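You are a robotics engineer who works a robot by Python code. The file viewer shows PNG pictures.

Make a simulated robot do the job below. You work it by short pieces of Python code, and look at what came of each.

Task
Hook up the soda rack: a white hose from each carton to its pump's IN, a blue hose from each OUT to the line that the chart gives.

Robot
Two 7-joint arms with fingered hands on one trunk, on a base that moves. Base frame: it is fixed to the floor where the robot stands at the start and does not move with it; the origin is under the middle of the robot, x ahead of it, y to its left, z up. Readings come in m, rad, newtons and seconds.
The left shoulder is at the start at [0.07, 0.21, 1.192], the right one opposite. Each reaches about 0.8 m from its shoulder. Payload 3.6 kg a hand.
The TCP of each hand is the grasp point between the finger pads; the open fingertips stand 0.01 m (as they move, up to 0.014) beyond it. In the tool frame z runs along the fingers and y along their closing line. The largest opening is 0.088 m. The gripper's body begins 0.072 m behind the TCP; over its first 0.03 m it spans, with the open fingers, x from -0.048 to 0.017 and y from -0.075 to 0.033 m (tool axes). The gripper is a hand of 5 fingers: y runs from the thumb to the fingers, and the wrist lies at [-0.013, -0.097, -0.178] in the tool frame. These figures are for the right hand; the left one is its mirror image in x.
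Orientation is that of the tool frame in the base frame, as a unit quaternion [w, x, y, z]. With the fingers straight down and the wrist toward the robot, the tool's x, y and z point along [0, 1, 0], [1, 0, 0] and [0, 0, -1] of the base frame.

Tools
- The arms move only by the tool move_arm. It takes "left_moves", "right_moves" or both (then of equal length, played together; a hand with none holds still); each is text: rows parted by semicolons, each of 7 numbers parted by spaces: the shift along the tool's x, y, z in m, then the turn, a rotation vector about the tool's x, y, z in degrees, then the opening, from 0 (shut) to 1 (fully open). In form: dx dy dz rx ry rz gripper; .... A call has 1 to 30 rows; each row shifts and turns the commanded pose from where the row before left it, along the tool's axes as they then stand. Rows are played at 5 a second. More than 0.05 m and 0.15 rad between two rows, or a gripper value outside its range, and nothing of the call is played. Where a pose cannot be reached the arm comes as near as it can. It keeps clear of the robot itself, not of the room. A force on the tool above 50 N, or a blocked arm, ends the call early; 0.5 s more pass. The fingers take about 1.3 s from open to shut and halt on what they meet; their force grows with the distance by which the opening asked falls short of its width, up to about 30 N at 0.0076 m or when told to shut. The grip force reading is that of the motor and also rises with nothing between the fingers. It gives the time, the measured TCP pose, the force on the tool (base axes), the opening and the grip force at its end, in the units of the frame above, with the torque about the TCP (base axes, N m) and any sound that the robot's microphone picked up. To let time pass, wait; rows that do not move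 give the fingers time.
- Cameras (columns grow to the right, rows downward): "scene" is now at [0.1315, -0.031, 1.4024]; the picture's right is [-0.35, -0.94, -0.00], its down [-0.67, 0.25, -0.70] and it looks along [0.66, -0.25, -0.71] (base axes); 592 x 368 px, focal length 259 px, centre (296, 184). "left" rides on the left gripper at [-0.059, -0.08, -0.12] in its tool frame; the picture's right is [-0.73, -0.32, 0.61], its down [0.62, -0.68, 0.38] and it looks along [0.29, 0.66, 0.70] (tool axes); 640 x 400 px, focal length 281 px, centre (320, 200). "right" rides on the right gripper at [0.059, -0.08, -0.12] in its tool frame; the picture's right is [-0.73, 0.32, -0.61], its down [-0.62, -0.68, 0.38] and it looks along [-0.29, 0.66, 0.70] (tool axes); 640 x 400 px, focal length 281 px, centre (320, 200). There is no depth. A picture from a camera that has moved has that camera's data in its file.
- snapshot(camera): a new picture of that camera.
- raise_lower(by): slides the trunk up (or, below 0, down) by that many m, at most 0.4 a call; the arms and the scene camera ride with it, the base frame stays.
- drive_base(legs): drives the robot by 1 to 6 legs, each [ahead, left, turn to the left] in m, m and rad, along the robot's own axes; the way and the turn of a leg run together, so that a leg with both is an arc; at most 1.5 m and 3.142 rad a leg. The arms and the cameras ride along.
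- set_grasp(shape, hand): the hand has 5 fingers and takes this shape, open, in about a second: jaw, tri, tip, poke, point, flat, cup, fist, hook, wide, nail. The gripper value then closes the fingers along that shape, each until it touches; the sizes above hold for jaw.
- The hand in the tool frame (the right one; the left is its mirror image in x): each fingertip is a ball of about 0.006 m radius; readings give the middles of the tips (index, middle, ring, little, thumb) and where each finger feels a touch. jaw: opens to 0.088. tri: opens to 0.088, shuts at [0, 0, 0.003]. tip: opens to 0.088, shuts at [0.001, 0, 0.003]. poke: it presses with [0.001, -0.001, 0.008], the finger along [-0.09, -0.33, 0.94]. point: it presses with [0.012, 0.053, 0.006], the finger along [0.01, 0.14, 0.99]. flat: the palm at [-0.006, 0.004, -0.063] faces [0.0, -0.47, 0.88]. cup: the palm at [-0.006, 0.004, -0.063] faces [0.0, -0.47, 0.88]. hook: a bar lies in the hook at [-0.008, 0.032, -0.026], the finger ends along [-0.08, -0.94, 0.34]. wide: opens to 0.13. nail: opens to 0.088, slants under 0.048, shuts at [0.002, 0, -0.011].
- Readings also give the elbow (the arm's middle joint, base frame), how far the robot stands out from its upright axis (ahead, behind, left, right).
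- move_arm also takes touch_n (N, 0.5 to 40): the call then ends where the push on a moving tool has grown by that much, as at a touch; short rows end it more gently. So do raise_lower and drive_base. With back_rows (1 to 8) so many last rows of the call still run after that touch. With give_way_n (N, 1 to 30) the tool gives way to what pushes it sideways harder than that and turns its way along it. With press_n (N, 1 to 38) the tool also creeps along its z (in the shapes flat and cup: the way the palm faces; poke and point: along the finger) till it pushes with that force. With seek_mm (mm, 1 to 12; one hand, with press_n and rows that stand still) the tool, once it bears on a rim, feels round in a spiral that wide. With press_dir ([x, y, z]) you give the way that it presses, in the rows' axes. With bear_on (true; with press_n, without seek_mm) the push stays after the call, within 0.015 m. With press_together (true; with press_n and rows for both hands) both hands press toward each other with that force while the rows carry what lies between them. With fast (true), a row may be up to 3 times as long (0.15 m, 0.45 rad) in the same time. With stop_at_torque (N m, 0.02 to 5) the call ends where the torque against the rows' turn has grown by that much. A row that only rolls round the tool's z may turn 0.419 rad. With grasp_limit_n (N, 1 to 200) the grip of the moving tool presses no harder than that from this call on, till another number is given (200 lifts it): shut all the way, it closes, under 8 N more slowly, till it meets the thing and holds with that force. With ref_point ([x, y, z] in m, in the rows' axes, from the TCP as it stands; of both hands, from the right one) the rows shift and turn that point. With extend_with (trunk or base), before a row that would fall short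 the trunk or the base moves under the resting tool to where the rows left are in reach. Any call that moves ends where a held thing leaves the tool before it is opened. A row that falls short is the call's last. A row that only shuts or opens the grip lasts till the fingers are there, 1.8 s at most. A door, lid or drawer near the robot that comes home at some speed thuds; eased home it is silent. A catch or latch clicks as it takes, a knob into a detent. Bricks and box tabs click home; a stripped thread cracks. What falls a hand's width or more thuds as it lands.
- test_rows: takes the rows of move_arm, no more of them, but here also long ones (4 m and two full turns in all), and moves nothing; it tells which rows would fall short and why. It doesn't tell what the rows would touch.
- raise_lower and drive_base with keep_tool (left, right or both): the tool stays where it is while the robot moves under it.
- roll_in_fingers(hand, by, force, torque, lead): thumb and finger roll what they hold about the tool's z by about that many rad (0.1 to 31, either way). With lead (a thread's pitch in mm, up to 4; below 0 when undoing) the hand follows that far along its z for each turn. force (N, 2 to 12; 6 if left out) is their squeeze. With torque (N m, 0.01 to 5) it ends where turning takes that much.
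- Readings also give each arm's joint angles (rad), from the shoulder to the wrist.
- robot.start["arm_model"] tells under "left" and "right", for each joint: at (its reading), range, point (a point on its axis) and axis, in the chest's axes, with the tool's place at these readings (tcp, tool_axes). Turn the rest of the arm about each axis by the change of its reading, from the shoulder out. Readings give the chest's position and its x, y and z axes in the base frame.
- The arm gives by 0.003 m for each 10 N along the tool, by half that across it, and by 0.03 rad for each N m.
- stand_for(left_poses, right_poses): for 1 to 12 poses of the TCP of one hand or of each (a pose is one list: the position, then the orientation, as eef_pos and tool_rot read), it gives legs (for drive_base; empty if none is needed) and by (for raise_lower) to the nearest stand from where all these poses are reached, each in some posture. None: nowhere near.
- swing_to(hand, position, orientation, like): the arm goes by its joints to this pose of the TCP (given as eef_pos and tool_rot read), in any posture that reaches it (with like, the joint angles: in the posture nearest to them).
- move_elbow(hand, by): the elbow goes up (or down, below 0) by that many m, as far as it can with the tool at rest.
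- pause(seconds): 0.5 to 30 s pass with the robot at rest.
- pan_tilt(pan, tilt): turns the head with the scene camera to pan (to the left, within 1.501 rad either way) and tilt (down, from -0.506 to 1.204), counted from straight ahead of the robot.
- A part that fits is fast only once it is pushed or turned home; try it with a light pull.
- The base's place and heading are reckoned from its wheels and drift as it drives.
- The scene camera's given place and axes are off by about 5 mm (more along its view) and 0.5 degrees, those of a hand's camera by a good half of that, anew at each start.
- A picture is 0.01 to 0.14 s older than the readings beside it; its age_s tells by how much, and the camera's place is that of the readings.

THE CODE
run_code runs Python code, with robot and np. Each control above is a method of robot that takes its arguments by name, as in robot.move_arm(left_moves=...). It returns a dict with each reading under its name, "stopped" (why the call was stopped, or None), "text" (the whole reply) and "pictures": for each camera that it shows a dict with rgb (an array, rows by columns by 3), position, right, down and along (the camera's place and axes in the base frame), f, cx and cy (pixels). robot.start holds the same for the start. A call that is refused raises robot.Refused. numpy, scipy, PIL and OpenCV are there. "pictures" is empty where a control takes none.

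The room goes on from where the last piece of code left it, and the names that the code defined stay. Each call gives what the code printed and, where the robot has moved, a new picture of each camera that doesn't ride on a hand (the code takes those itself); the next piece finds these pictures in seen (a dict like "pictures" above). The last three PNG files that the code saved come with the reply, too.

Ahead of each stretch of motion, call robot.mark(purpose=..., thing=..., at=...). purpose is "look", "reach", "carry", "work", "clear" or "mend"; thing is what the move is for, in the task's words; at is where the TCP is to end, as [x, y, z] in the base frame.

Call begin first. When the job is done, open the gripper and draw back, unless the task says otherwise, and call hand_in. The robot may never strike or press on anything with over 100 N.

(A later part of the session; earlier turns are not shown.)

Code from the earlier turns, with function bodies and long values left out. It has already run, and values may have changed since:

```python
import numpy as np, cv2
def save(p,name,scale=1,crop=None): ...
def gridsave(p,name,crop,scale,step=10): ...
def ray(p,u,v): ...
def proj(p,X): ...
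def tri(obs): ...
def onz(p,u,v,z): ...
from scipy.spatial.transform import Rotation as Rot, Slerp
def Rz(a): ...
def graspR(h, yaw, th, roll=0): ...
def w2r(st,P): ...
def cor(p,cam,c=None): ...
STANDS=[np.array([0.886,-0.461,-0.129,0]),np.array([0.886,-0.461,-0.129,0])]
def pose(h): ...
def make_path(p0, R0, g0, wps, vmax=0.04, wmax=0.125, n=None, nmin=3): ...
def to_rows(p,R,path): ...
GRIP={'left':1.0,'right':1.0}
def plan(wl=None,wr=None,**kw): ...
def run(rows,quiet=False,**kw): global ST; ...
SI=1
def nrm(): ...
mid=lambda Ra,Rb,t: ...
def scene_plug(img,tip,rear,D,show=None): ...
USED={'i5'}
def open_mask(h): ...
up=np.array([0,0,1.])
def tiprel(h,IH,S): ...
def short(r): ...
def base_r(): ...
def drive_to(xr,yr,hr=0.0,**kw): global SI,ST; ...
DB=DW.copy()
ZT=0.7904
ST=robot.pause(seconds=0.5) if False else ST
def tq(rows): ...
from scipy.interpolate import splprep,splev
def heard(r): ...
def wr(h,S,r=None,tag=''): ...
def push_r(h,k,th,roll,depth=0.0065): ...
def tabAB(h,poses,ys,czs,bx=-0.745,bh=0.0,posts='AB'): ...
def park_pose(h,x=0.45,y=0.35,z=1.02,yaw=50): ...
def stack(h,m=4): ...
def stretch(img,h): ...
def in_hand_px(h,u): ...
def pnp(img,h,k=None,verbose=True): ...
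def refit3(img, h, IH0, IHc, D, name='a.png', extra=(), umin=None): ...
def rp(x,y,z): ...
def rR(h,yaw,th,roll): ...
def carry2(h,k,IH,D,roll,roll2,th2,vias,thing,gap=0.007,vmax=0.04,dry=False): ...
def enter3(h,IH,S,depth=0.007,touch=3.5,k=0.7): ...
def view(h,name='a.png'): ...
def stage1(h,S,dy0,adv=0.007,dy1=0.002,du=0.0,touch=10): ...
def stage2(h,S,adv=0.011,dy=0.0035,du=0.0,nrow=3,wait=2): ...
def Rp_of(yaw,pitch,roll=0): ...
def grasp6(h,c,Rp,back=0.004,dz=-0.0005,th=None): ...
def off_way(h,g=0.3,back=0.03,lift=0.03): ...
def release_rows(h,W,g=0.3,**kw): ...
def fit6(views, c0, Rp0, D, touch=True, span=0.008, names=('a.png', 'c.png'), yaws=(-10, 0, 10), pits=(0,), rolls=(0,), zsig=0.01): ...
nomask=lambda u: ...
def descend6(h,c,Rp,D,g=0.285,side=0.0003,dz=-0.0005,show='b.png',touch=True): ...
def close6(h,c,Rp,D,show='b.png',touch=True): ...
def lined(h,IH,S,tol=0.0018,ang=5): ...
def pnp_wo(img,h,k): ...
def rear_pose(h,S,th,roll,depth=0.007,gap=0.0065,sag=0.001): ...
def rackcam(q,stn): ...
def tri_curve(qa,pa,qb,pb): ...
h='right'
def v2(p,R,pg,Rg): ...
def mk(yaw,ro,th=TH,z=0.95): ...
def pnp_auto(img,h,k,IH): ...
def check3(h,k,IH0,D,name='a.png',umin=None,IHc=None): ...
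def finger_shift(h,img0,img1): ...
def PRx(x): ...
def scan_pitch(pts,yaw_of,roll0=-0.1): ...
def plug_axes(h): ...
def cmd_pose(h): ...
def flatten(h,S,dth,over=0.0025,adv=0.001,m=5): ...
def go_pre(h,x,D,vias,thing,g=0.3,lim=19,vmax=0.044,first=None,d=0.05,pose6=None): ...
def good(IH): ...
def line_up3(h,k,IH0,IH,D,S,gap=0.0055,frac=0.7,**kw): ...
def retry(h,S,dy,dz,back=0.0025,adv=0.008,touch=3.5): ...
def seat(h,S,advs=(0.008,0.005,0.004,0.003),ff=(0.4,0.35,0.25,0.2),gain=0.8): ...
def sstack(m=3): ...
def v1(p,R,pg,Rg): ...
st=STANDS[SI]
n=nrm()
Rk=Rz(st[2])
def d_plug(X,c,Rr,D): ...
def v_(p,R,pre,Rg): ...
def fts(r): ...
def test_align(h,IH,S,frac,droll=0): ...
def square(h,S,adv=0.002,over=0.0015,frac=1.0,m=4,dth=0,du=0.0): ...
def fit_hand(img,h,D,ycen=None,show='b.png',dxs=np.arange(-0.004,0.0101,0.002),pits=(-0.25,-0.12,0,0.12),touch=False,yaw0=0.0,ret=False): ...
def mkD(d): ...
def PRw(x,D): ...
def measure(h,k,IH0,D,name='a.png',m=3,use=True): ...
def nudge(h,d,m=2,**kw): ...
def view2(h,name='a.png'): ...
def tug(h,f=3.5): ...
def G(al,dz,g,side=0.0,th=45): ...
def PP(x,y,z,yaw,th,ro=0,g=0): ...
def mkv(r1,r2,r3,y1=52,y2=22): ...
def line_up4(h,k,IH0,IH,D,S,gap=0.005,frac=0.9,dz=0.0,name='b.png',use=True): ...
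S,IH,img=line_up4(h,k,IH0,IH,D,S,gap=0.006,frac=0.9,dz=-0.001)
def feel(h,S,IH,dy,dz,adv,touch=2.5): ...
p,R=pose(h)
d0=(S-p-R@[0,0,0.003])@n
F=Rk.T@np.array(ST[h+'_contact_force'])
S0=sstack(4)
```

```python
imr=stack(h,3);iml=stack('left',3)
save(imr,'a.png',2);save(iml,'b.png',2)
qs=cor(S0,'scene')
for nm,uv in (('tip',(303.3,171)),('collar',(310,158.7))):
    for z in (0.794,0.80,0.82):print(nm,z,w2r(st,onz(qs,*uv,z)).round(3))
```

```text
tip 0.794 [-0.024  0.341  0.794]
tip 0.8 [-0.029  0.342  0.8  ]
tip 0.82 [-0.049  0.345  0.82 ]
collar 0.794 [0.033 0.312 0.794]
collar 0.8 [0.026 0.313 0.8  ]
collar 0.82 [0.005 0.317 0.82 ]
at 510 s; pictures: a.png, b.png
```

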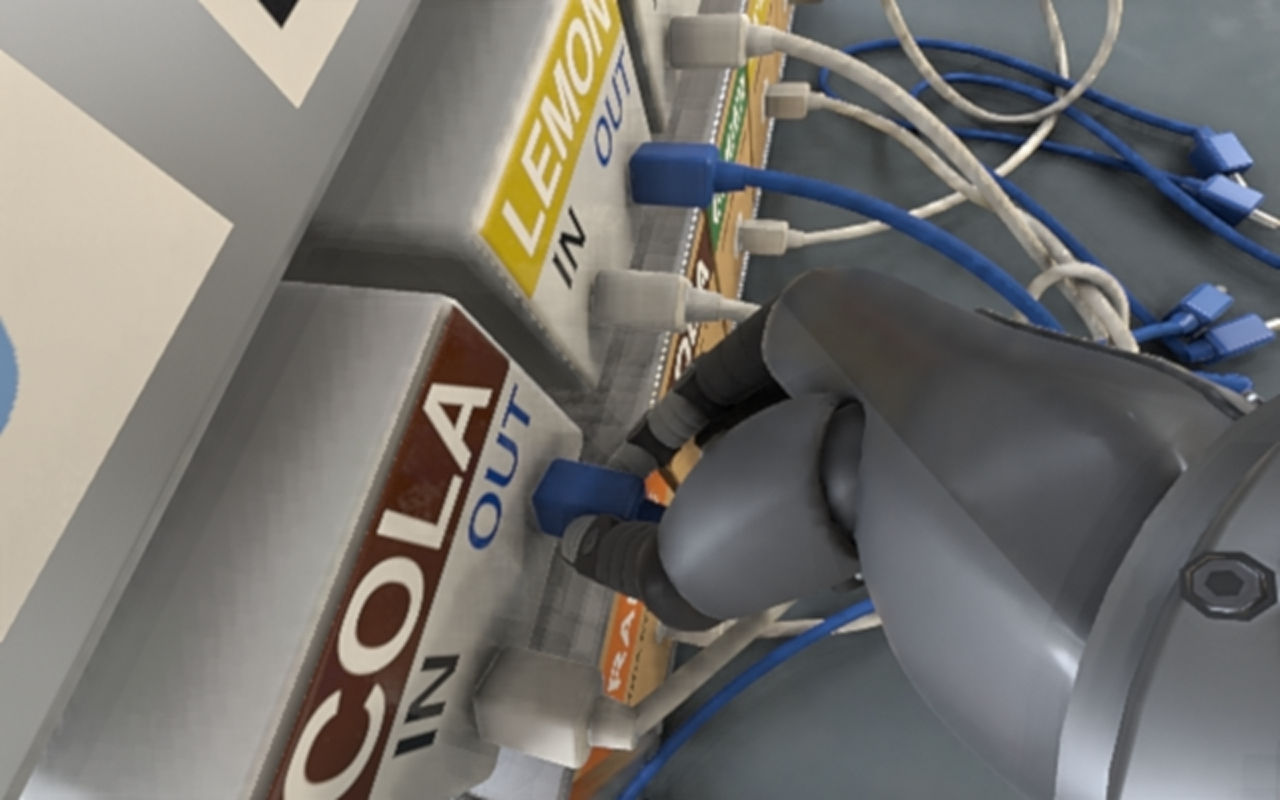

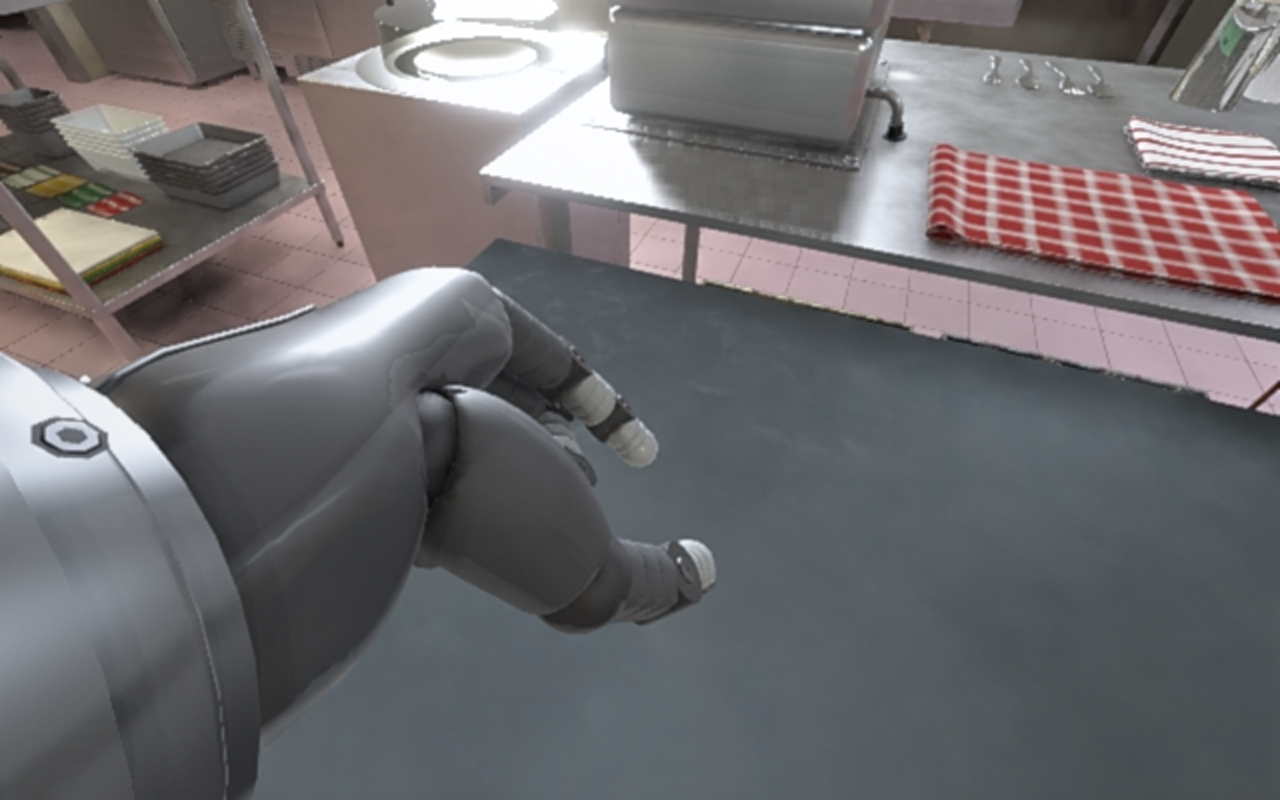

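```python
qr=cor(imr,h)
pb=[(311,397.5),(330,375),(350,356),(370,339),(390,325),(412,313),(435,303)]
pa=[(311,158.7),(316,158.7),(321,159.2),(326,160),(331,161.5),(336,163.3),(341,165.7),(345,168.7),(349,172.5)]
tck,_=splprep(np.array(pb,float).T,s=0.5,k=2);cur=np.array(splev(np.linspace(-0.8,1.2,600),tck)).T
for u in pa:
    o,d=ray(qs,u[0]+0.5,u[1]+0.5);X=o+np.linspace(0.7,0.95,501)[:,None]*d;U=proj(qr,X);e=np.linalg.norm(cur[None]-U[:,None],axis=2).min(1);i=e.argmin()
    print(u,w2r(st,X[i]).round(3),U[i].round(0),round(e[i],2))
```

```text
(311, 158.7) [0.009 0.311 0.813] [310. 399.] 0.14
(316, 158.7) [0.    0.296 0.82 ] [320. 386.] 0.3
(321, 159.2) [-0.009  0.281  0.825] [332. 373.] 0.26
(326, 160) [-0.019  0.267  0.83 ] [345. 360.] 0.21
(331, 161.5) [-0.03   0.254  0.832] [359. 348.] 0.28
(336, 163.3) [-0.042  0.24   0.835] [374. 336.] 0.13
(341, 165.7) [-0.056  0.228  0.836] [391. 325.] 0.13
(345, 168.7) [-0.067  0.218  0.834] [405. 317.] 0.1
(349, 172.5) [-0.081  0.208  0.83 ] [421. 309.] 0.14
at 510 s; pictures: none, as the robot has not moved
```

```python
TH=45
cB=rp(-0.004,0.327,0.8045);Rrev=Rz(np.radians(-35)+st[2])
pgL,RgL=grasp6('left',cB,Rrev,back=0.0,dz=0.0,th=45);preL=pgL-RgL[:,2]*0.05
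pL,RL=pose('left');print(w2r(st,pL))
WL=[((pL+preL)/2+up*0.01+Rk@[-0.04,0,0],mid(RL,RgL,0.6),0.32),(preL-RgL[:,2]*0.03,RgL,0.3),(preL,RgL,0.3)]
pR,RR=pose('right');ft=np.array(ST['right_fingertips']);p1=pR+RR[:,1]*0.7*(ft[0,1]+ft[4,1])/2
WR=off_way('right',0.28,0.035,0.015)+[(rp(-0.13,0.18,0.99),rR('right',15,45,28),0.28),(rp(-0.235,0.15,0.93),rR('right',65,45,8),0.29)]
pathR=[(p1,RR,0.27)]+make_path(p1,RR,0.27,WR,vmax=0.04)
pathL=make_path(pL,RL,GRIP['left'],WL,vmax=0.044);m=max(len(pathR),len(pathL));print(len(pathR),len(pathL))
pathR=[(p1,RR,0.27)]+make_path(p1,RR,0.27,WR,vmax=0.04,n=m-1);pathL=make_path(pL,RL,GRIP['left'],WL,vmax=0.044,n=m)
m=max(len(pathR),len(pathL));pathR+=[pathR[-1]]*(m-len(pathR));pathL+=[pathL[-1]]*(m-len(pathL))
rows={'left':to_rows(pL,RL,pathL),'right':to_rows(pR,RR,pathR)}
txt=tq({'left':to_rows(pL,RL,pathL+[(pgL,RgL,0.3)]),'right':to_rows(pR,RR,pathR+[pathR[-1]])});print(m,txt)
if 'every row' in txt:
    robot.mark(purpose='reach',thing='free end of the LEMON blue hose',at=pgL.tolist())
    r=run(rows,quiet=True,grasp_limit_n=19);short(r);print(r['stopped'],r['left_joint angles'],r['left_contact_force'],r['right_contact_force'],heard(r))
    h='left';img=stack(h,3);save(img,'b.png',2);S1=sstack(3)
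```

```text
[-0.3017  0.7824  1.0161]
14 14
14 left hand would fall short: row 15 (row 15: the arm is stretched; short by 0.051 m and 0.0 rad; the last pose is in reach with the trunk moved by -0.2
at 510 s; pictures: scene
```

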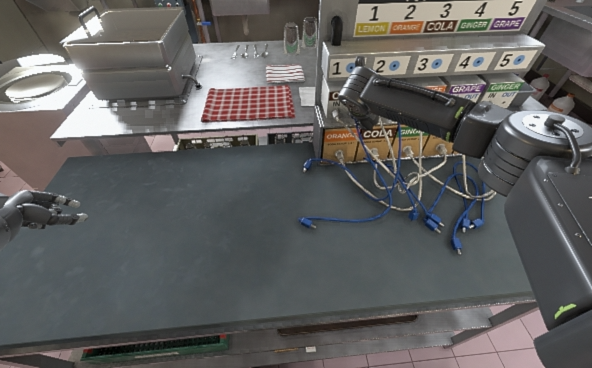

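```python
def pose_r(h,c,yaw,th,roll=0):
    R=graspR(h,yaw,th,roll);return np.array(c)-R@[0,0,0.003],R
ys=[0.22,0.26,0.30,0.34]
print('left rev pick yaw -35,-45; lay');tabAB('left',[pose_r('left',(-0.004,0.327,0.804),-35,45),pose_r('left',(-0.004,0.327,0.804),-45,45),pose_r('left',(-0.17,0.34,0.799),-90,22)],ys,[1.12,1.18],posts='A')
print('l1 rolls 30,50,70 th 46 | th 33');tabAB('right',[push_r('right','l1',th,ro) for th in (46,33) for ro in (30,50,70)],ys,[1.18,1.26],posts='A')
print('l1 left rolls 30,50,70 th46');tabAB('left',[push_r('left','l1',th,ro) for th in (46,) for ro in (10,30,50,70)],[0.1,0.05,0,-0.1,-0.2],[1.18,1.26],posts='A')
```

```text
left rev pick yaw -35,-45; lay
A cz 1.12  0.22:  49  67  72 |  0.26:  46  63  67 |  0.30:  45  54  63 |  0.34:  30  40  60
A cz 1.18  0.22:  57  64  81 |  0.26:  45  53  75 |  0.30:  28  40  71 |  0.34:  .   .   67
l1 rolls 30,50,70 th 46 | th 33
A cz 1.18  0.22:  14   9  12  .   19  40 |  0.26:  16   9  12  .   25  40 |  0.30:  15  11  14  11  27  40 |  0.34:  16  15  18  15  28  37
A cz 1.26  0.22:  15  12  20  .   32  46 |  0.26:  11  13  20  17  35  50 |  0.30:  12  15  21  21  37  49 |  0.34:  14  19  26  24  38  47
l1 left rolls 30,50,70 th46
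A cz 1.18  0.10:  10  16  14  18 |  0.05:  13  21  22  27 |  0.00:  15  27  32  41 | -0.10:  22  32  39  40 | -0.20:  31  37  32  . 
A cz 1.26  0.10:   9  13  19  25 |  0.05:  11  18  24  31 |  0.00:  13  22  30  41 | -0.10:  22  37  48  50 | -0.20:  36  47  45  .
at 510 s; pictures: none, as the robot has not moved
```

```python
def both(WL,WR,relL=False,relR=False,vmax=0.042,g=0.27):
    P={};n_=0
    def mk(hh,W,rel_,nn=None):
        p,R=pose(hh)
        if rel_:
            ft=np.array(ST[hh+'_fingertips']);p1=p+R[:,1]*0.7*(ft[0,1]+ft[4,1])/2
            return [(p1,R,g)]+make_path(p1,R,g,W,vmax=vmax,n=None if nn is None else nn-1)
        return make_path(p,R,GRIP[hh],W,vmax=vmax,n=nn)
    m=max(len(mk('left',WL,relL)),len(mk('right',WR,relR)));a,b=mk('left',WL,relL,m),mk('right',WR,relR,m);m=max(len(a),len(b))
    a+=[a[-1]]*(m-len(a));b+=[b[-1]]*(m-len(b));return {'left':to_rows(*pose('left'),a),'right':to_rows(*pose('right'),b)}
WL=[(rp(-0.19,0.575,0.93),rR('left',-42,45,0),0.31)]
WR=off_way('right',0.28,0.035,0.015)+[(rp(-0.13,0.2,0.99),rR('right',15,45,28),0.28),(rp(-0.245,0.235,0.93),rR('right',65,45,8),0.29)]
rows=both(WL,WR,relR=True);txt=tq(rows);print(len(rows['left']),txt)
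if 'every row' in txt:
    robot.mark(purpose='clear',thing='blue hose in the COLA pump',at=WR[-1][0].tolist())
    r=run(rows,quiet=True,grasp_limit_n=19);short(r);print(r['stopped'],heard(r))
    robot.mark(purpose='reach',thing='free end of the LEMON blue hose',at=pgL.tolist())
    S0=drive_to(-0.749,0.295);st=STANDS[SI];n=nrm();Rk=Rz(st[2]);print(base_r())
    S0=sstack(3);gridsave(S0,'a.png',(220,100,480,265),4)
```

```text
14 every row is in reach
None []
drive [-0.001 -0.129] 0.0 None []
relocated by [-1.  -1.4 -1.6  0. ] rms 0.04 8 base in rack frame [-0.747  0.292  0.01 ]
(np.float64(-0.7465481953813141), np.float64(0.2915655522357643), np.float64(0.009817199174815133))
at 517 s; pictures: scene, a.png
```

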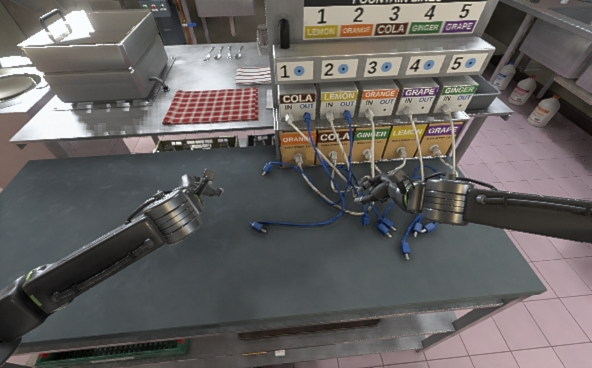

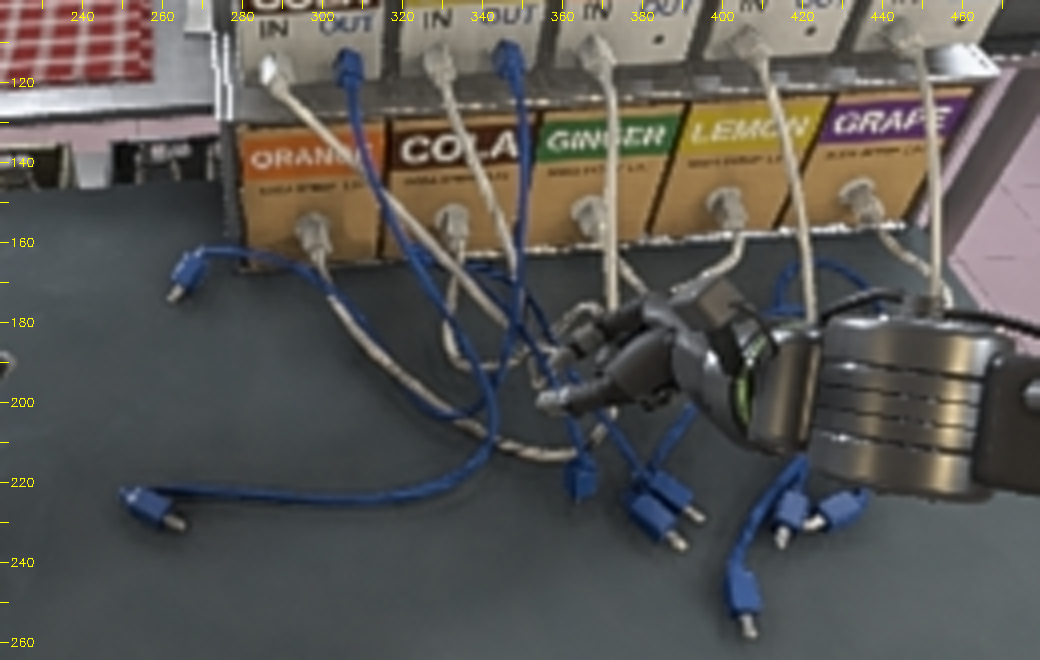

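```python
h='left';TH=45
cB=rp(-0.004,0.327,0.8045);Rrev=Rz(np.radians(-37)+st[2])
img=go_pre(h,None,DB,[lambda p,R,pre,Rg:[(pre-Rg[:,2]*0.03,Rg,0.3)]],'free end of the LEMON blue hose',g=0.3,pose6=(cB+Rrev@[0.004,0,0],Rrev))
img=stack(h,3);S1=sstack(2)
c1,Rp1=fit6([(cor(img,h),open_mask(h),1),(cor(S0,'scene'),nomask,0.3)],cB,Rz(np.radians(145)+st[2])@Rot.from_rotvec([0,np.radians(22),0]).as_matrix(),DB,rolls=(-30,-15,0,15,30),yaws=(-10,0,10),pits=(-10,0,10),names=('a.png','c.png'),span=0.008)
```

```text
7 every row is in reach
None [0.878, 0.164, -1.086, 1.045, -0.079, -0.977, 2.262] []
-13.83 [-0.008   0.3245  0.8035] yaw,pitch,roll [140.3  22.1  13.2] 0.27 67
-13.83 [-0.0079  0.3245  0.8035] yaw,pitch,roll [140.4  21.9  13.1] 0.27 68
-13.82 [-0.0084  0.3244  0.8041] yaw,pitch,roll [138.9  24.6   9.8] 0.25 69
at 518 s; pictures: scene, b.png, a.png, c.png
```

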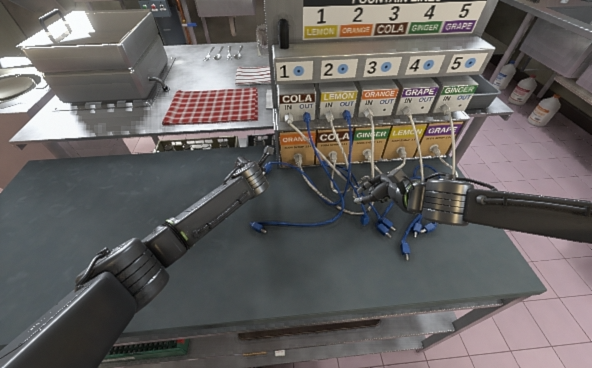

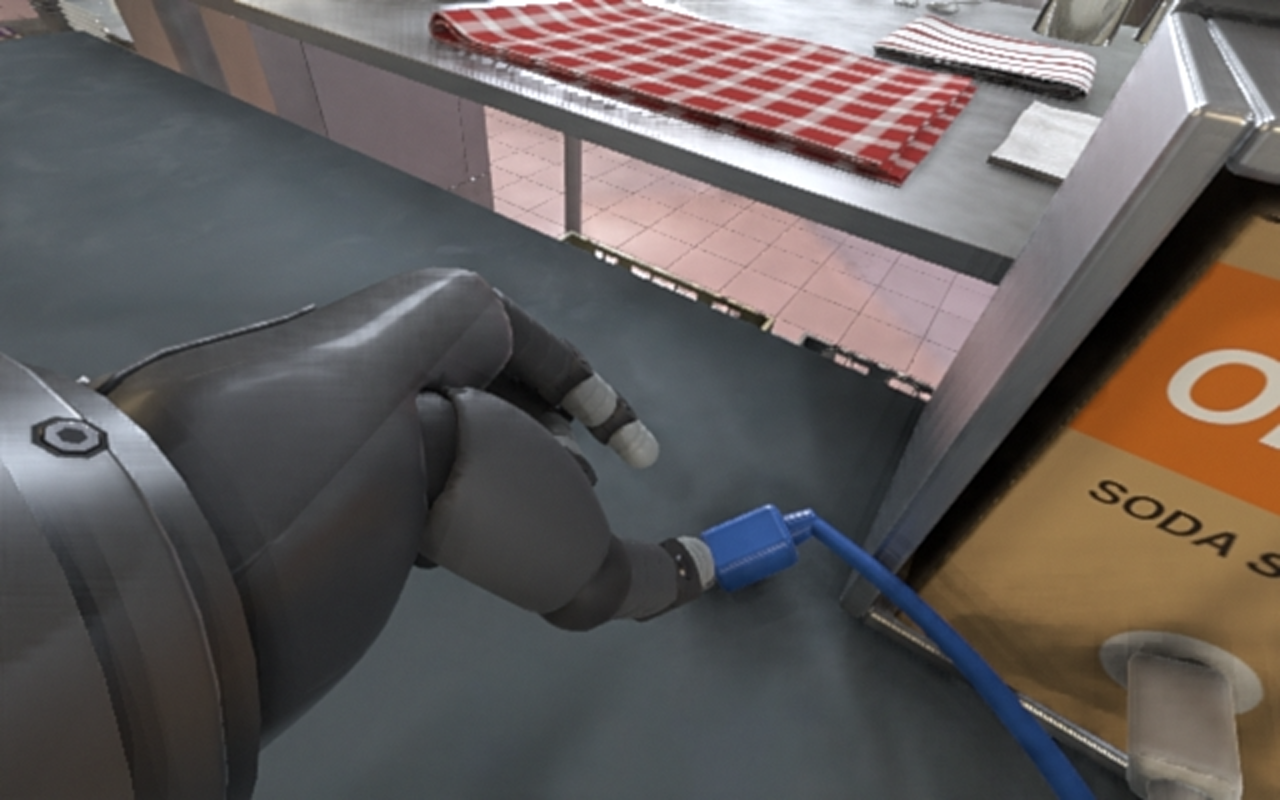

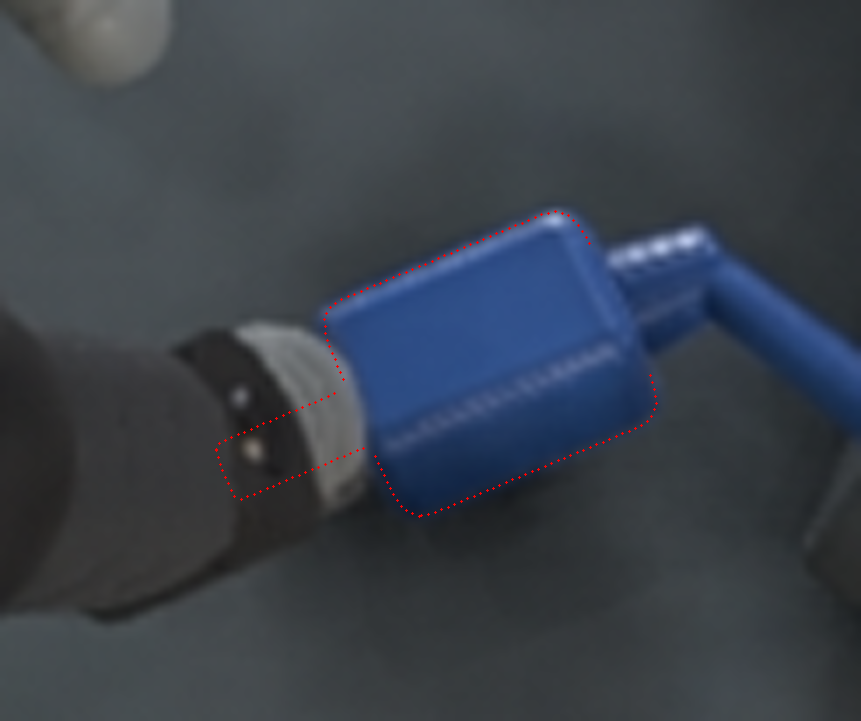

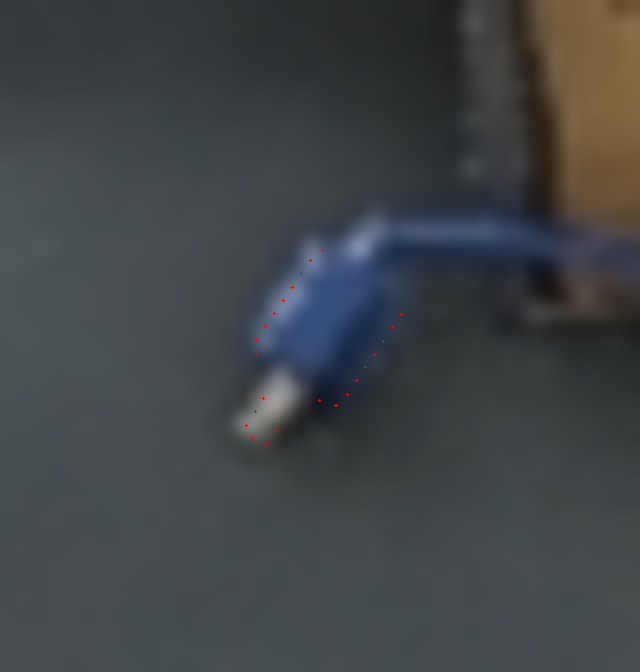

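```python
Rrev=Rz(np.radians(-40)+st[2]);pg,Rg=grasp6(h,c1,Rrev,back=0.001,dz=0.0005,th=45);pg=pg+Rg[:,1]*0.0005
rows=plan(wl=[(pg+Rrev@[-0.01,0,0.018],Rg,0.29),(pg,Rg,0.29)],vmax=0.016);txt=tq(rows);print(len(rows[h]),txt)
if 'every row' in txt:
    r=run(rows,quiet=True);short(r);p,R=pose(h);print('err',(Rrev.T@(p-pg)*1e3).round(1),r[h+'_contact_force'],r.get(h+'_touch'),r['stopped'])
    if not r['stopped'] and np.linalg.norm(r[h+'_contact_force'])<5 and np.linalg.norm(p-pg)<0.004:
        r=run({h:['0 0 0 0 0 0 0']},quiet=True);print(fts(r))
view2(h)
```

```text
5 every row is in reach
err [ 3.   1.5 -0.8] [-0.4, -0.6, 0.8] None None
('w 0.0097 gf 19.2 d 23.1', [[-0.0003, 0.0097, 0.0036], [0.0003, -0.0134, 0.0023]], [[-0.0011, 0.0078, 0.0036], [0.0002, -0.0093, 0.0018]], [0.2, 0.1, -0.4])
at 522 s; pictures: scene, a.png
```

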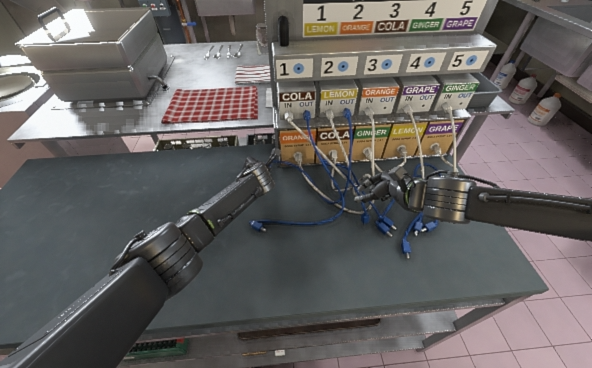

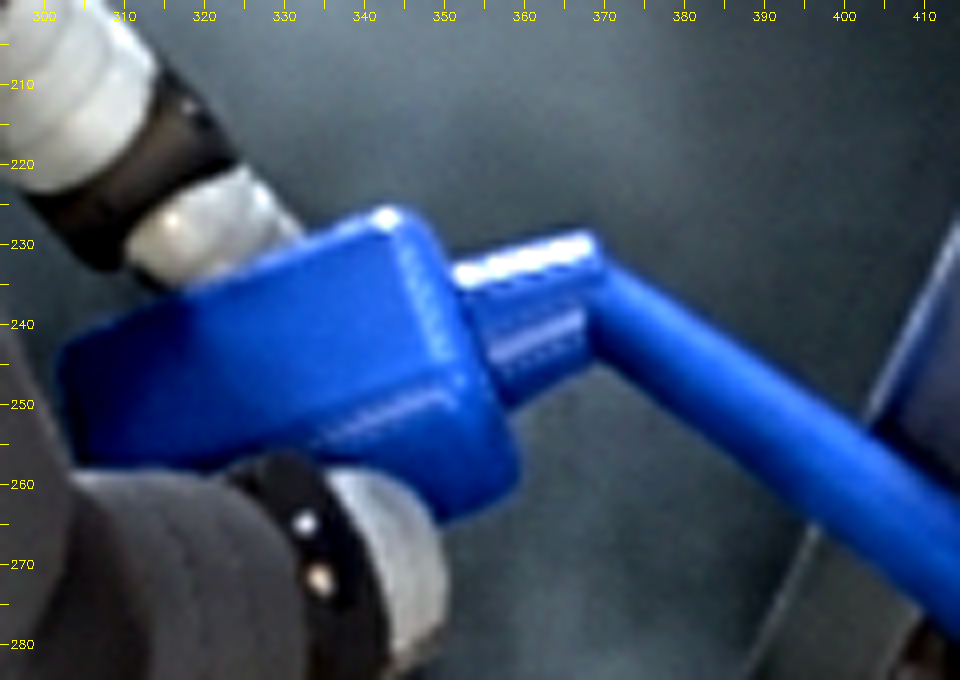

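```python
p,R=pose('left');piv=np.array([0,-0.002,0.003])
def PP(x,y,z,yaw,th,ro=0,g=0):
    R_=rR(h,yaw,th,ro);return (rp(x,y,z)-R_@piv,R_,g)
W=[(p+up*0.02+Rk@[-0.01,0.008,0],R,0),PP(-0.08,0.36,0.83,-75,33),PP(-0.128,0.365,0.815,-100,24),PP(-0.13,0.365,0.8005,-100,24)]
rows=plan(wl=W,vmax=0.03);txt=tq(rows);print(len(rows[h]),txt)
if 'every row' in txt:
    robot.mark(purpose='carry',thing='free end of the LEMON blue hose, into the open',at=W[-1][0].tolist())
    r=run(rows,quiet=True);short(r);print(r['stopped'],fts(r));p,R=pose(h);print(w2r(st,p+R@piv))
    cE=p+R@piv;cE[2]=0.799;Rf=Rz(np.radians(80)+st[2]);TH=46
    pg,Rg=grasp6('right',cE,Rf);pre=pg-Rg[:,2]*0.05
    pl,Rl=park_pose('left');print(w2r(st,pl))
    WL=[(p-R[:,2]*0.04,R,0.3),(rp(-0.2,0.52,0.92),rR('left',-75,40,0),0.32),(pl,Rl,0.33)]
    pR,RR=pose('right')
    WR=[(rp(-0.225,0.2,0.915),rR('right',72,46,4),0.29),(pre-Rg[:,2]*0.03,Rg,0.29),(pre,Rg,0.29)]
    rows=both(WL,WR,relL=True,g=0.29);txt=tq(rows);print(len(rows['left']),txt)
    if 'every row' in txt:
        robot.mark(purpose='reach',thing='blue hose for line 1',at=pg.tolist())
        r=run(rows,quiet=True);short(r);print(r['stopped'],r['right_joint angles'],heard(r))
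        h='right';img=stack(h,3);save(img,'b.png',2);S1=sstack(2);gridsave(S1,'c.png',(220,130,400,250),6)
```

```text
12 every row is in reach
None ('w 0.0097 gf 19.0 d 22.6', [[-0.0003, 0.0097, 0.0036], [-0.0028, -0.0127, 0.0017]], [[-0.0002, 0.0065, 0.0035], [-0.0019, -0.0096, 0.0027]], [-0.1, 0.1, -0.8])
[-0.1297  0.3655  0.801 ]
[-0.3     0.646   1.0201]
13 every row is in reach
None [1.176, 0.438, -1.744, 1.415, 0.232, -0.476, 2.29] []
at 530 s; pictures: scene, b.png, c.png
```

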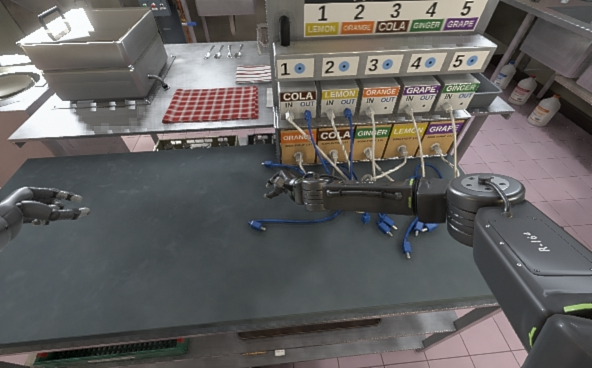

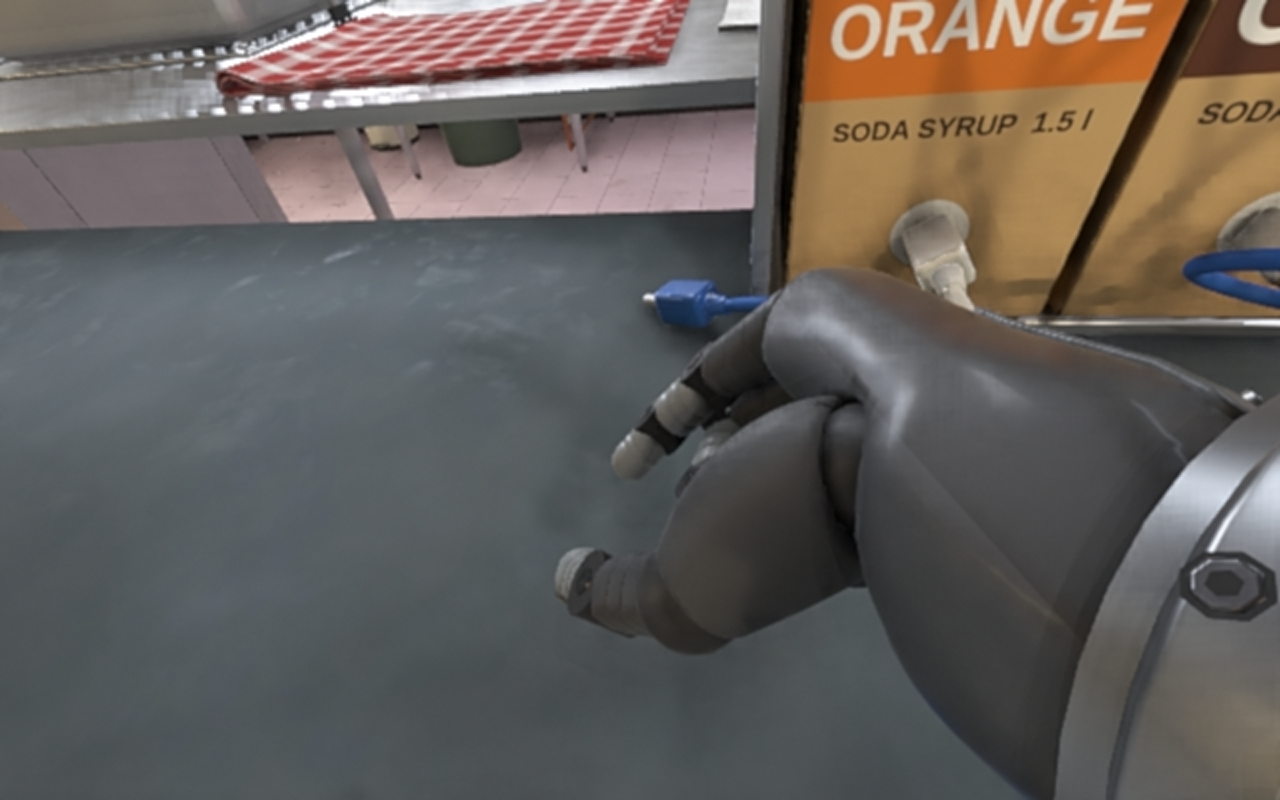

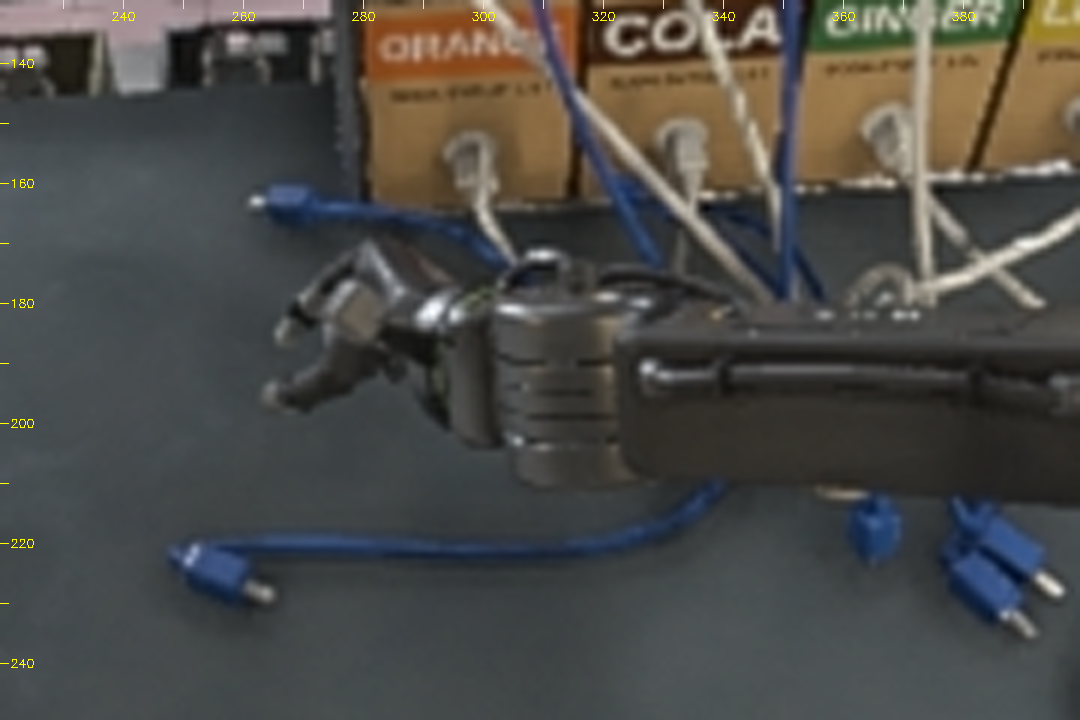

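```python
x=scene_plug(S1,(261,163.5),(271.5,163.7),DB)
c1,Rp1=fit6([(cor(img,h),open_mask(h),1),(cor(S1,'scene'),nomask,0.5)],x[[0,1,3]],Rz(x[2]),DB,rolls=(-15,0,15),yaws=(-15,0,15),pits=(-10,0,10),names=('a.png','c.png'),span=0.010)
qr=cor(img,h);qs=cor(S1,'scene')
print('rack corner',w2r(st,tri([(qr,376,145),(qs,277.5,165.5)])).round(3) if 0 else '', [w2r(st,onz(qs,u,v,ZT)).round(3) for u,v in ((277,165.5),(275,150))])
```

```text
scene plug [ 0.9545 -0.1719  1.2966] -> [ 0.9511 -0.1739  1.1803  0.7987] 67.6 0.23 16 rack frame [0.01  0.317 0.799]
code147:17: RuntimeWarning: Mean of empty slice.
  sc=np.minimum(np.linalg.norm(G,axis=1),18).reshape(len(DD),-1).mean(1);i=sc.argmax();x=x.copy();x[:2]=DD[i,:2];cand.append((-sc[i],x))
numpy/_core/_methods.py:136: RuntimeWarning: invalid value encountered in divide
  ret = um.true_divide(
0.43 [-0.0053  0.3041  0.8007] yaw,pitch,roll [ 69.2 -10.3   1.7] nan 0
0.43 [-0.0053  0.3041  0.8007] yaw,pitch,roll [ 69.2 -10.3   1.7] nan 0
0.43 [-0.0053  0.3041  0.8007] yaw,pitch,roll [ 69.2 -10.3   1.7] nan 0
rack corner  [array([0.01 , 0.294, 0.79 ]), array([0.089, 0.298, 0.79 ])]
at 530 s; pictures: a.png, c.png
```

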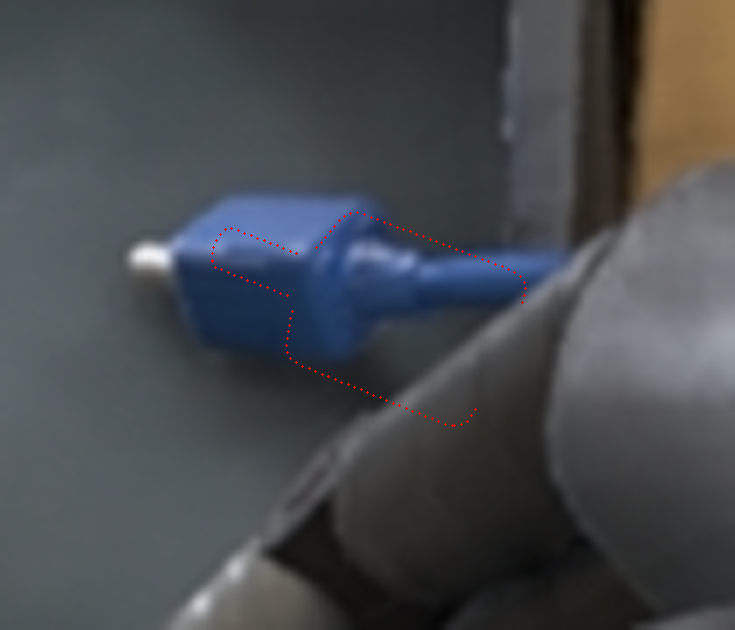

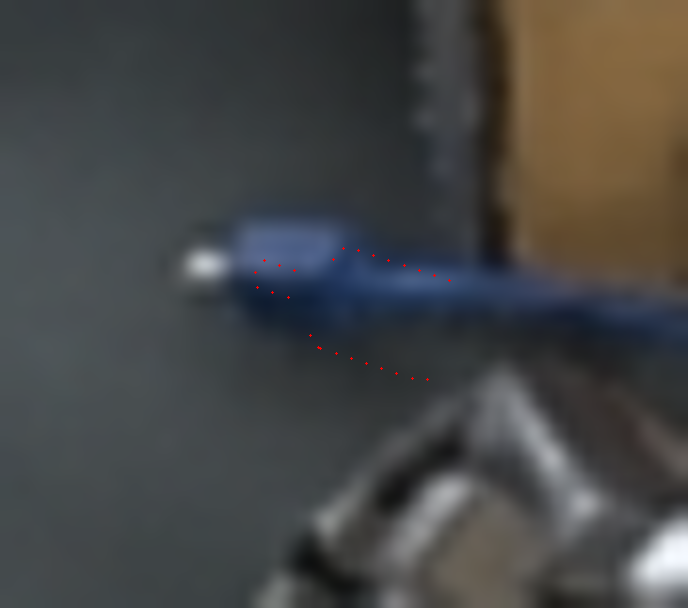

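```python
c1,Rp1=fit6([(cor(img,h),lambda u:u[0]>372,1),(cor(S1,'scene'),nomask,0.7)],x[[0,1,3]],Rz(x[2]),DB,rolls=(-15,0,15),yaws=(-15,0,15),pits=(0,10,20),names=('a.png','c.png'),span=0.012)
pL,RL=pose('left');pR,RR=pose('right')
for yawH in (80,):
  for al in (0.0205,):
    cE=rp(-0.17,0.36,0.7995);Rf=Rz(np.radians(yawH)+st[2]);Rrev=Rz(np.radians(yawH-180)+st[2])
    pgl,Rgl=grasp6('left',cE+Rf@[al,0,0],Rrev,back=0,dz=0,th=45);pgr,Rgr=grasp6('right',cE,Rf,back=0.006,dz=0,th=46)
    a=make_path(pL,RL,0.3,[(pgl+up*0.04,Rgl,0.3),(pgl,Rgl,0.07)],vmax=0.044);b=make_path(pR,RR,0.3,[(pgr-Rgr[:,2]*0.08,Rgr,0.29)],n=len(a))
    b=b[:len(a)]+[b[-1]]*(len(a)-len(b));b+=[(pgr-Rgr[:,2]*d,Rgr,0.29) for d in (0.05,0.03,0.015,0.007,0)];a+=[a[-1]]*5
    t_=robot.test_rows(left_moves=';'.join(to_rows(pL,RL,a)),right_moves=';'.join(to_rows(pR,RR,b)));print(len(a),t_['text'][:600])
```

```text
-13.46 [0.0037 0.3204 0.8015] yaw,pitch,roll [57.3 15.8  0.7] 0.42 57
-13.44 [0.0036 0.3205 0.8015] yaw,pitch,roll [56.8 16.  -0.1] 0.43 58
-13.32 [0.0032 0.3207 0.8017] yaw,pitch,roll [56.1 16.5 -1.5] 0.43 58
16 every row is in reach
left fingertips at the last pose, as now bent (base frame): [[0.801, -0.089, 0.798], [0.791, -0.049, 0.823], [0.793, -0.034, 0.818], [0.795, -0.023, 0.815], [0.763, -0.075, 0.799]]
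right fingertips at the last pose, as now bent (base frame): [[0.793, -0.115, 0.8], [0.762, -0.142, 0.825], [0.754, -0.155, 0.82], [0.75, -0.165, 0.816], [0.758, -0.103, 0.8]]
at 530 s; pictures: scene, a.png, c.png
```

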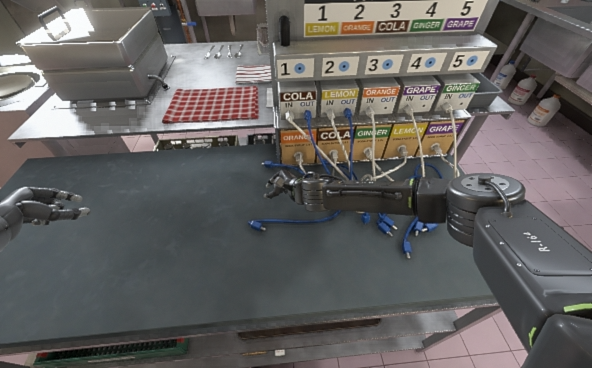

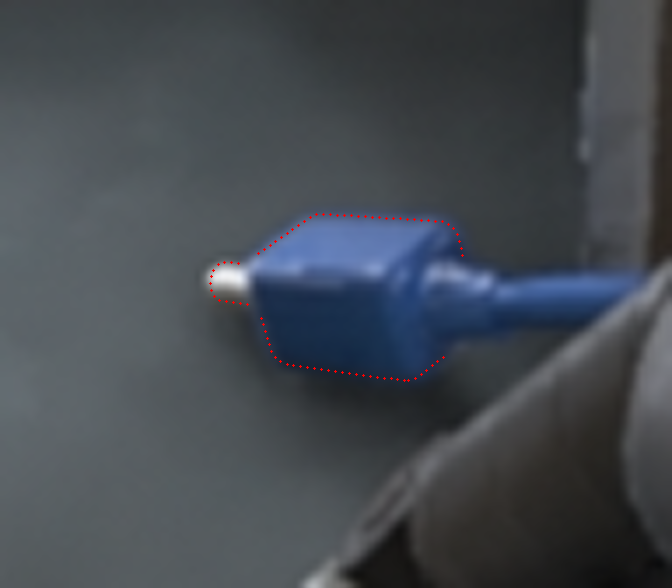

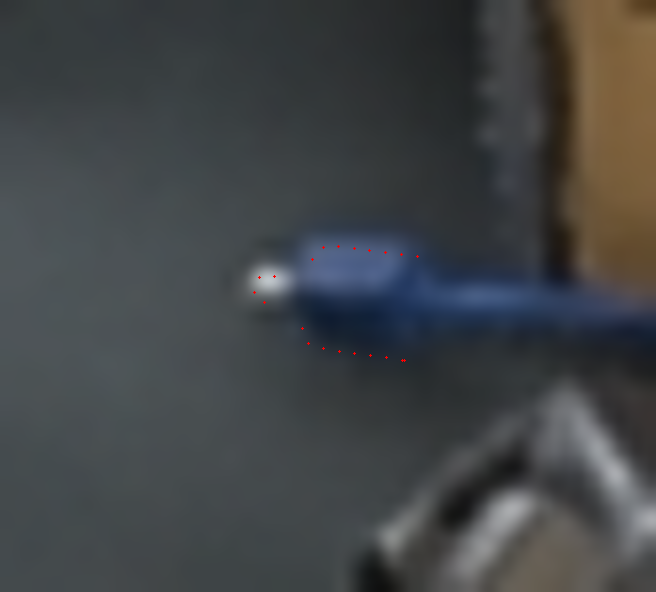

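```python
gridsave(S1,'a.png',(255,145,325,190),15,5)
for uv in ((274,164),(280,164.5),(286,165.3),(292,166.5),(298,169),(303,173)):
    print(uv,[w2r(st,onz(qs,uv[0]+.5,uv[1]+.5,z)).round(3).tolist() for z in (0.81,0.82,0.83)])
HP=np.array([[0,0.014,0.003,0.006],[0,0.024,-0.012,0.007],[0.002,0.036,-0.03,0.008],[0.005,0.03,-0.06,0.011],[-0.03,0.025,-0.06,0.011],[-0.012,0.018,-0.026,0.008],[-0.028,0.015,-0.03,0.008],[-0.04,0.012,-0.04,0.008],[0,0.015,-0.1,0.02],[-0.03,0.015,-0.1,0.02],[0.059,-0.08,-0.12,0.022],[-0.013,-0.097,-0.178,0.045]])
def clear_rack(h,p,R):
    out=[]
    for a in HP:
        X=w2r(st,p+R@(a[:3]*[1 if h=='right' else -1,1,1]));d=np.array([-0.004-X[0],X[1]-0.294]);dr=(np.linalg.norm(np.maximum(d,0)) if d.max()>0 else d.max())-a[3]
        b=np.abs(X-[-0.02,0.224,0.837])-[0.02,0.009,0.009];dc=np.linalg.norm(np.maximum(b,0))-a[3];out.append((dr,dc))
    return (np.array(out).min(0)*1e3).round(0)
p,R=pose('right')
for yaw,th,ro in ((70,15,-20),(70,15,-30),(60,20,-25),(80,10,-25),(60,30,-30)):
    R_=rR('right',yaw,th,ro);pg=rp(-0.036,0.26,0.822)-R_@[0,0,0.003];pre=pg-R_[:,2]*0.045
    print(yaw,th,ro,clear_rack('right',pg,R_),tq({'right':to_rows(p,R,make_path(p,R,0.29,[(pre,R_,0.25),(pg,R_,0.25)]))}))
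```

```text
(274, 164) [[-0.005, 0.302, 0.81], [-0.016, 0.302, 0.82], [-0.026, 0.301, 0.83]]
(280, 164.5) [[-0.009, 0.283, 0.81], [-0.02, 0.283, 0.82], [-0.03, 0.283, 0.83]]
(286, 165.3) [[-0.015, 0.264, 0.81], [-0.025, 0.264, 0.82], [-0.036, 0.265, 0.83]]
(292, 166.5) [[-0.022, 0.245, 0.81], [-0.032, 0.246, 0.82], [-0.043, 0.247, 0.83]]
(298, 169) [[-0.035, 0.227, 0.81], [-0.045, 0.228, 0.82], [-0.055, 0.229, 0.83]]
(303, 173) [[-0.054, 0.214, 0.81], [-0.064, 0.215, 0.82], [-0.074, 0.216, 0.83]]
70 15 -20 [ 5. -3.] every row is in reach
70 15 -30 [12.  1.] every row is in reach
60 20 -25 [12. -1.] every row is in reach
80 10 -25 [ 6. -1.] every row is in reach
60 30 -30 [15. -4.] every row is in reach
at 530 s; pictures: scene, a.png
```

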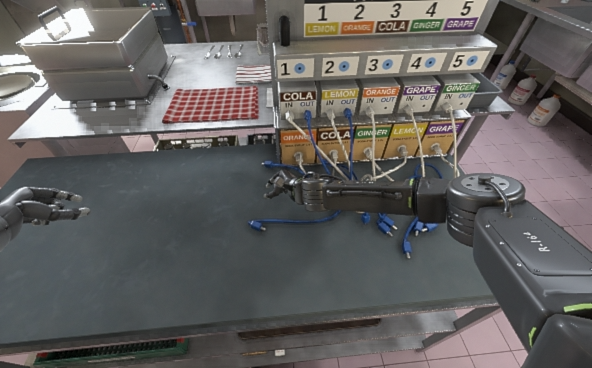

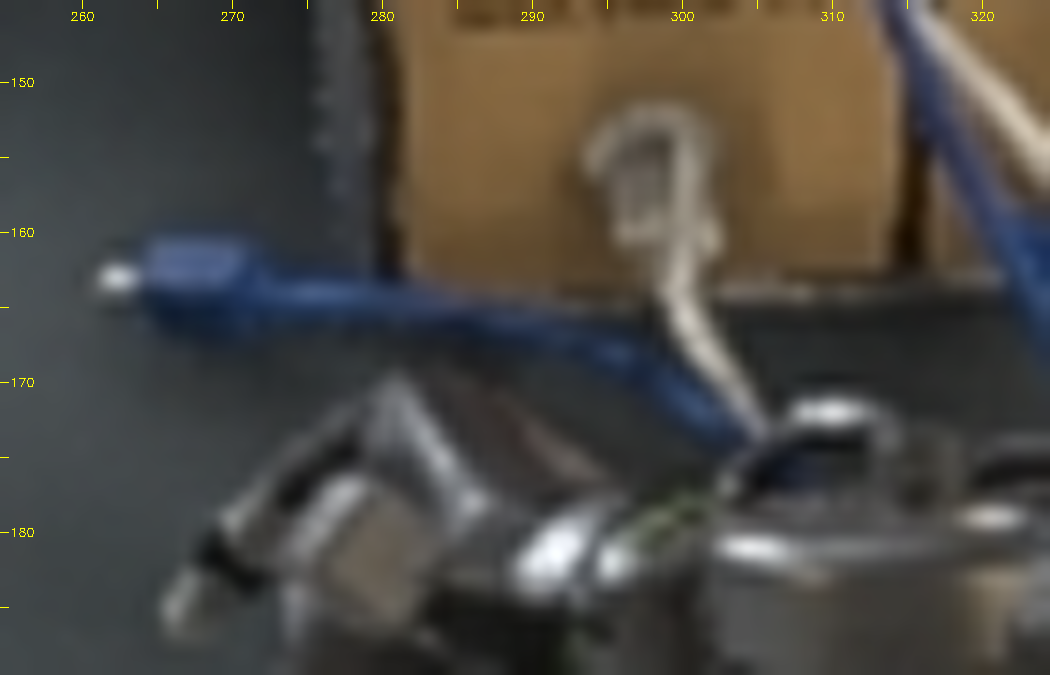

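```python
h='right'
Rh=rR(h,66,16,-32);ph=rp(-0.03,0.27,0.822)-Rh@[0,0,0.003];print(clear_rack(h,ph,Rh))
pre=ph-Rh[:,2]*0.04+Rk@[0,0.005,0]
rows=plan(wr=[(pre,Rh,0.24)],vmax=0.03);txt=tq(rows);print(len(rows[h]),txt)
robot.mark(purpose='mend',thing='LEMON blue hose, sprung back to the rack corner',at=ph.tolist())
r=run(rows,quiet=True);short(r);print(r['stopped'],r[h+'_contact_force'],r.get(h+'_touch'),r[h+'_joint angles'])
img=stack(h,3);S2=sstack(3);gridsave(img,'a.png',(220,150,420,330),5);gridsave(S2,'b.png',(255,145,325,190),15,5)
```

```text
[ 9. -0.]
9 every row is in reach
None [0.0, -0.1, -0.1] None [1.237, 0.159, -1.852, 1.161, 0.016, -1.182, 2.162]
at 532 s; pictures: scene, a.png, b.png
```

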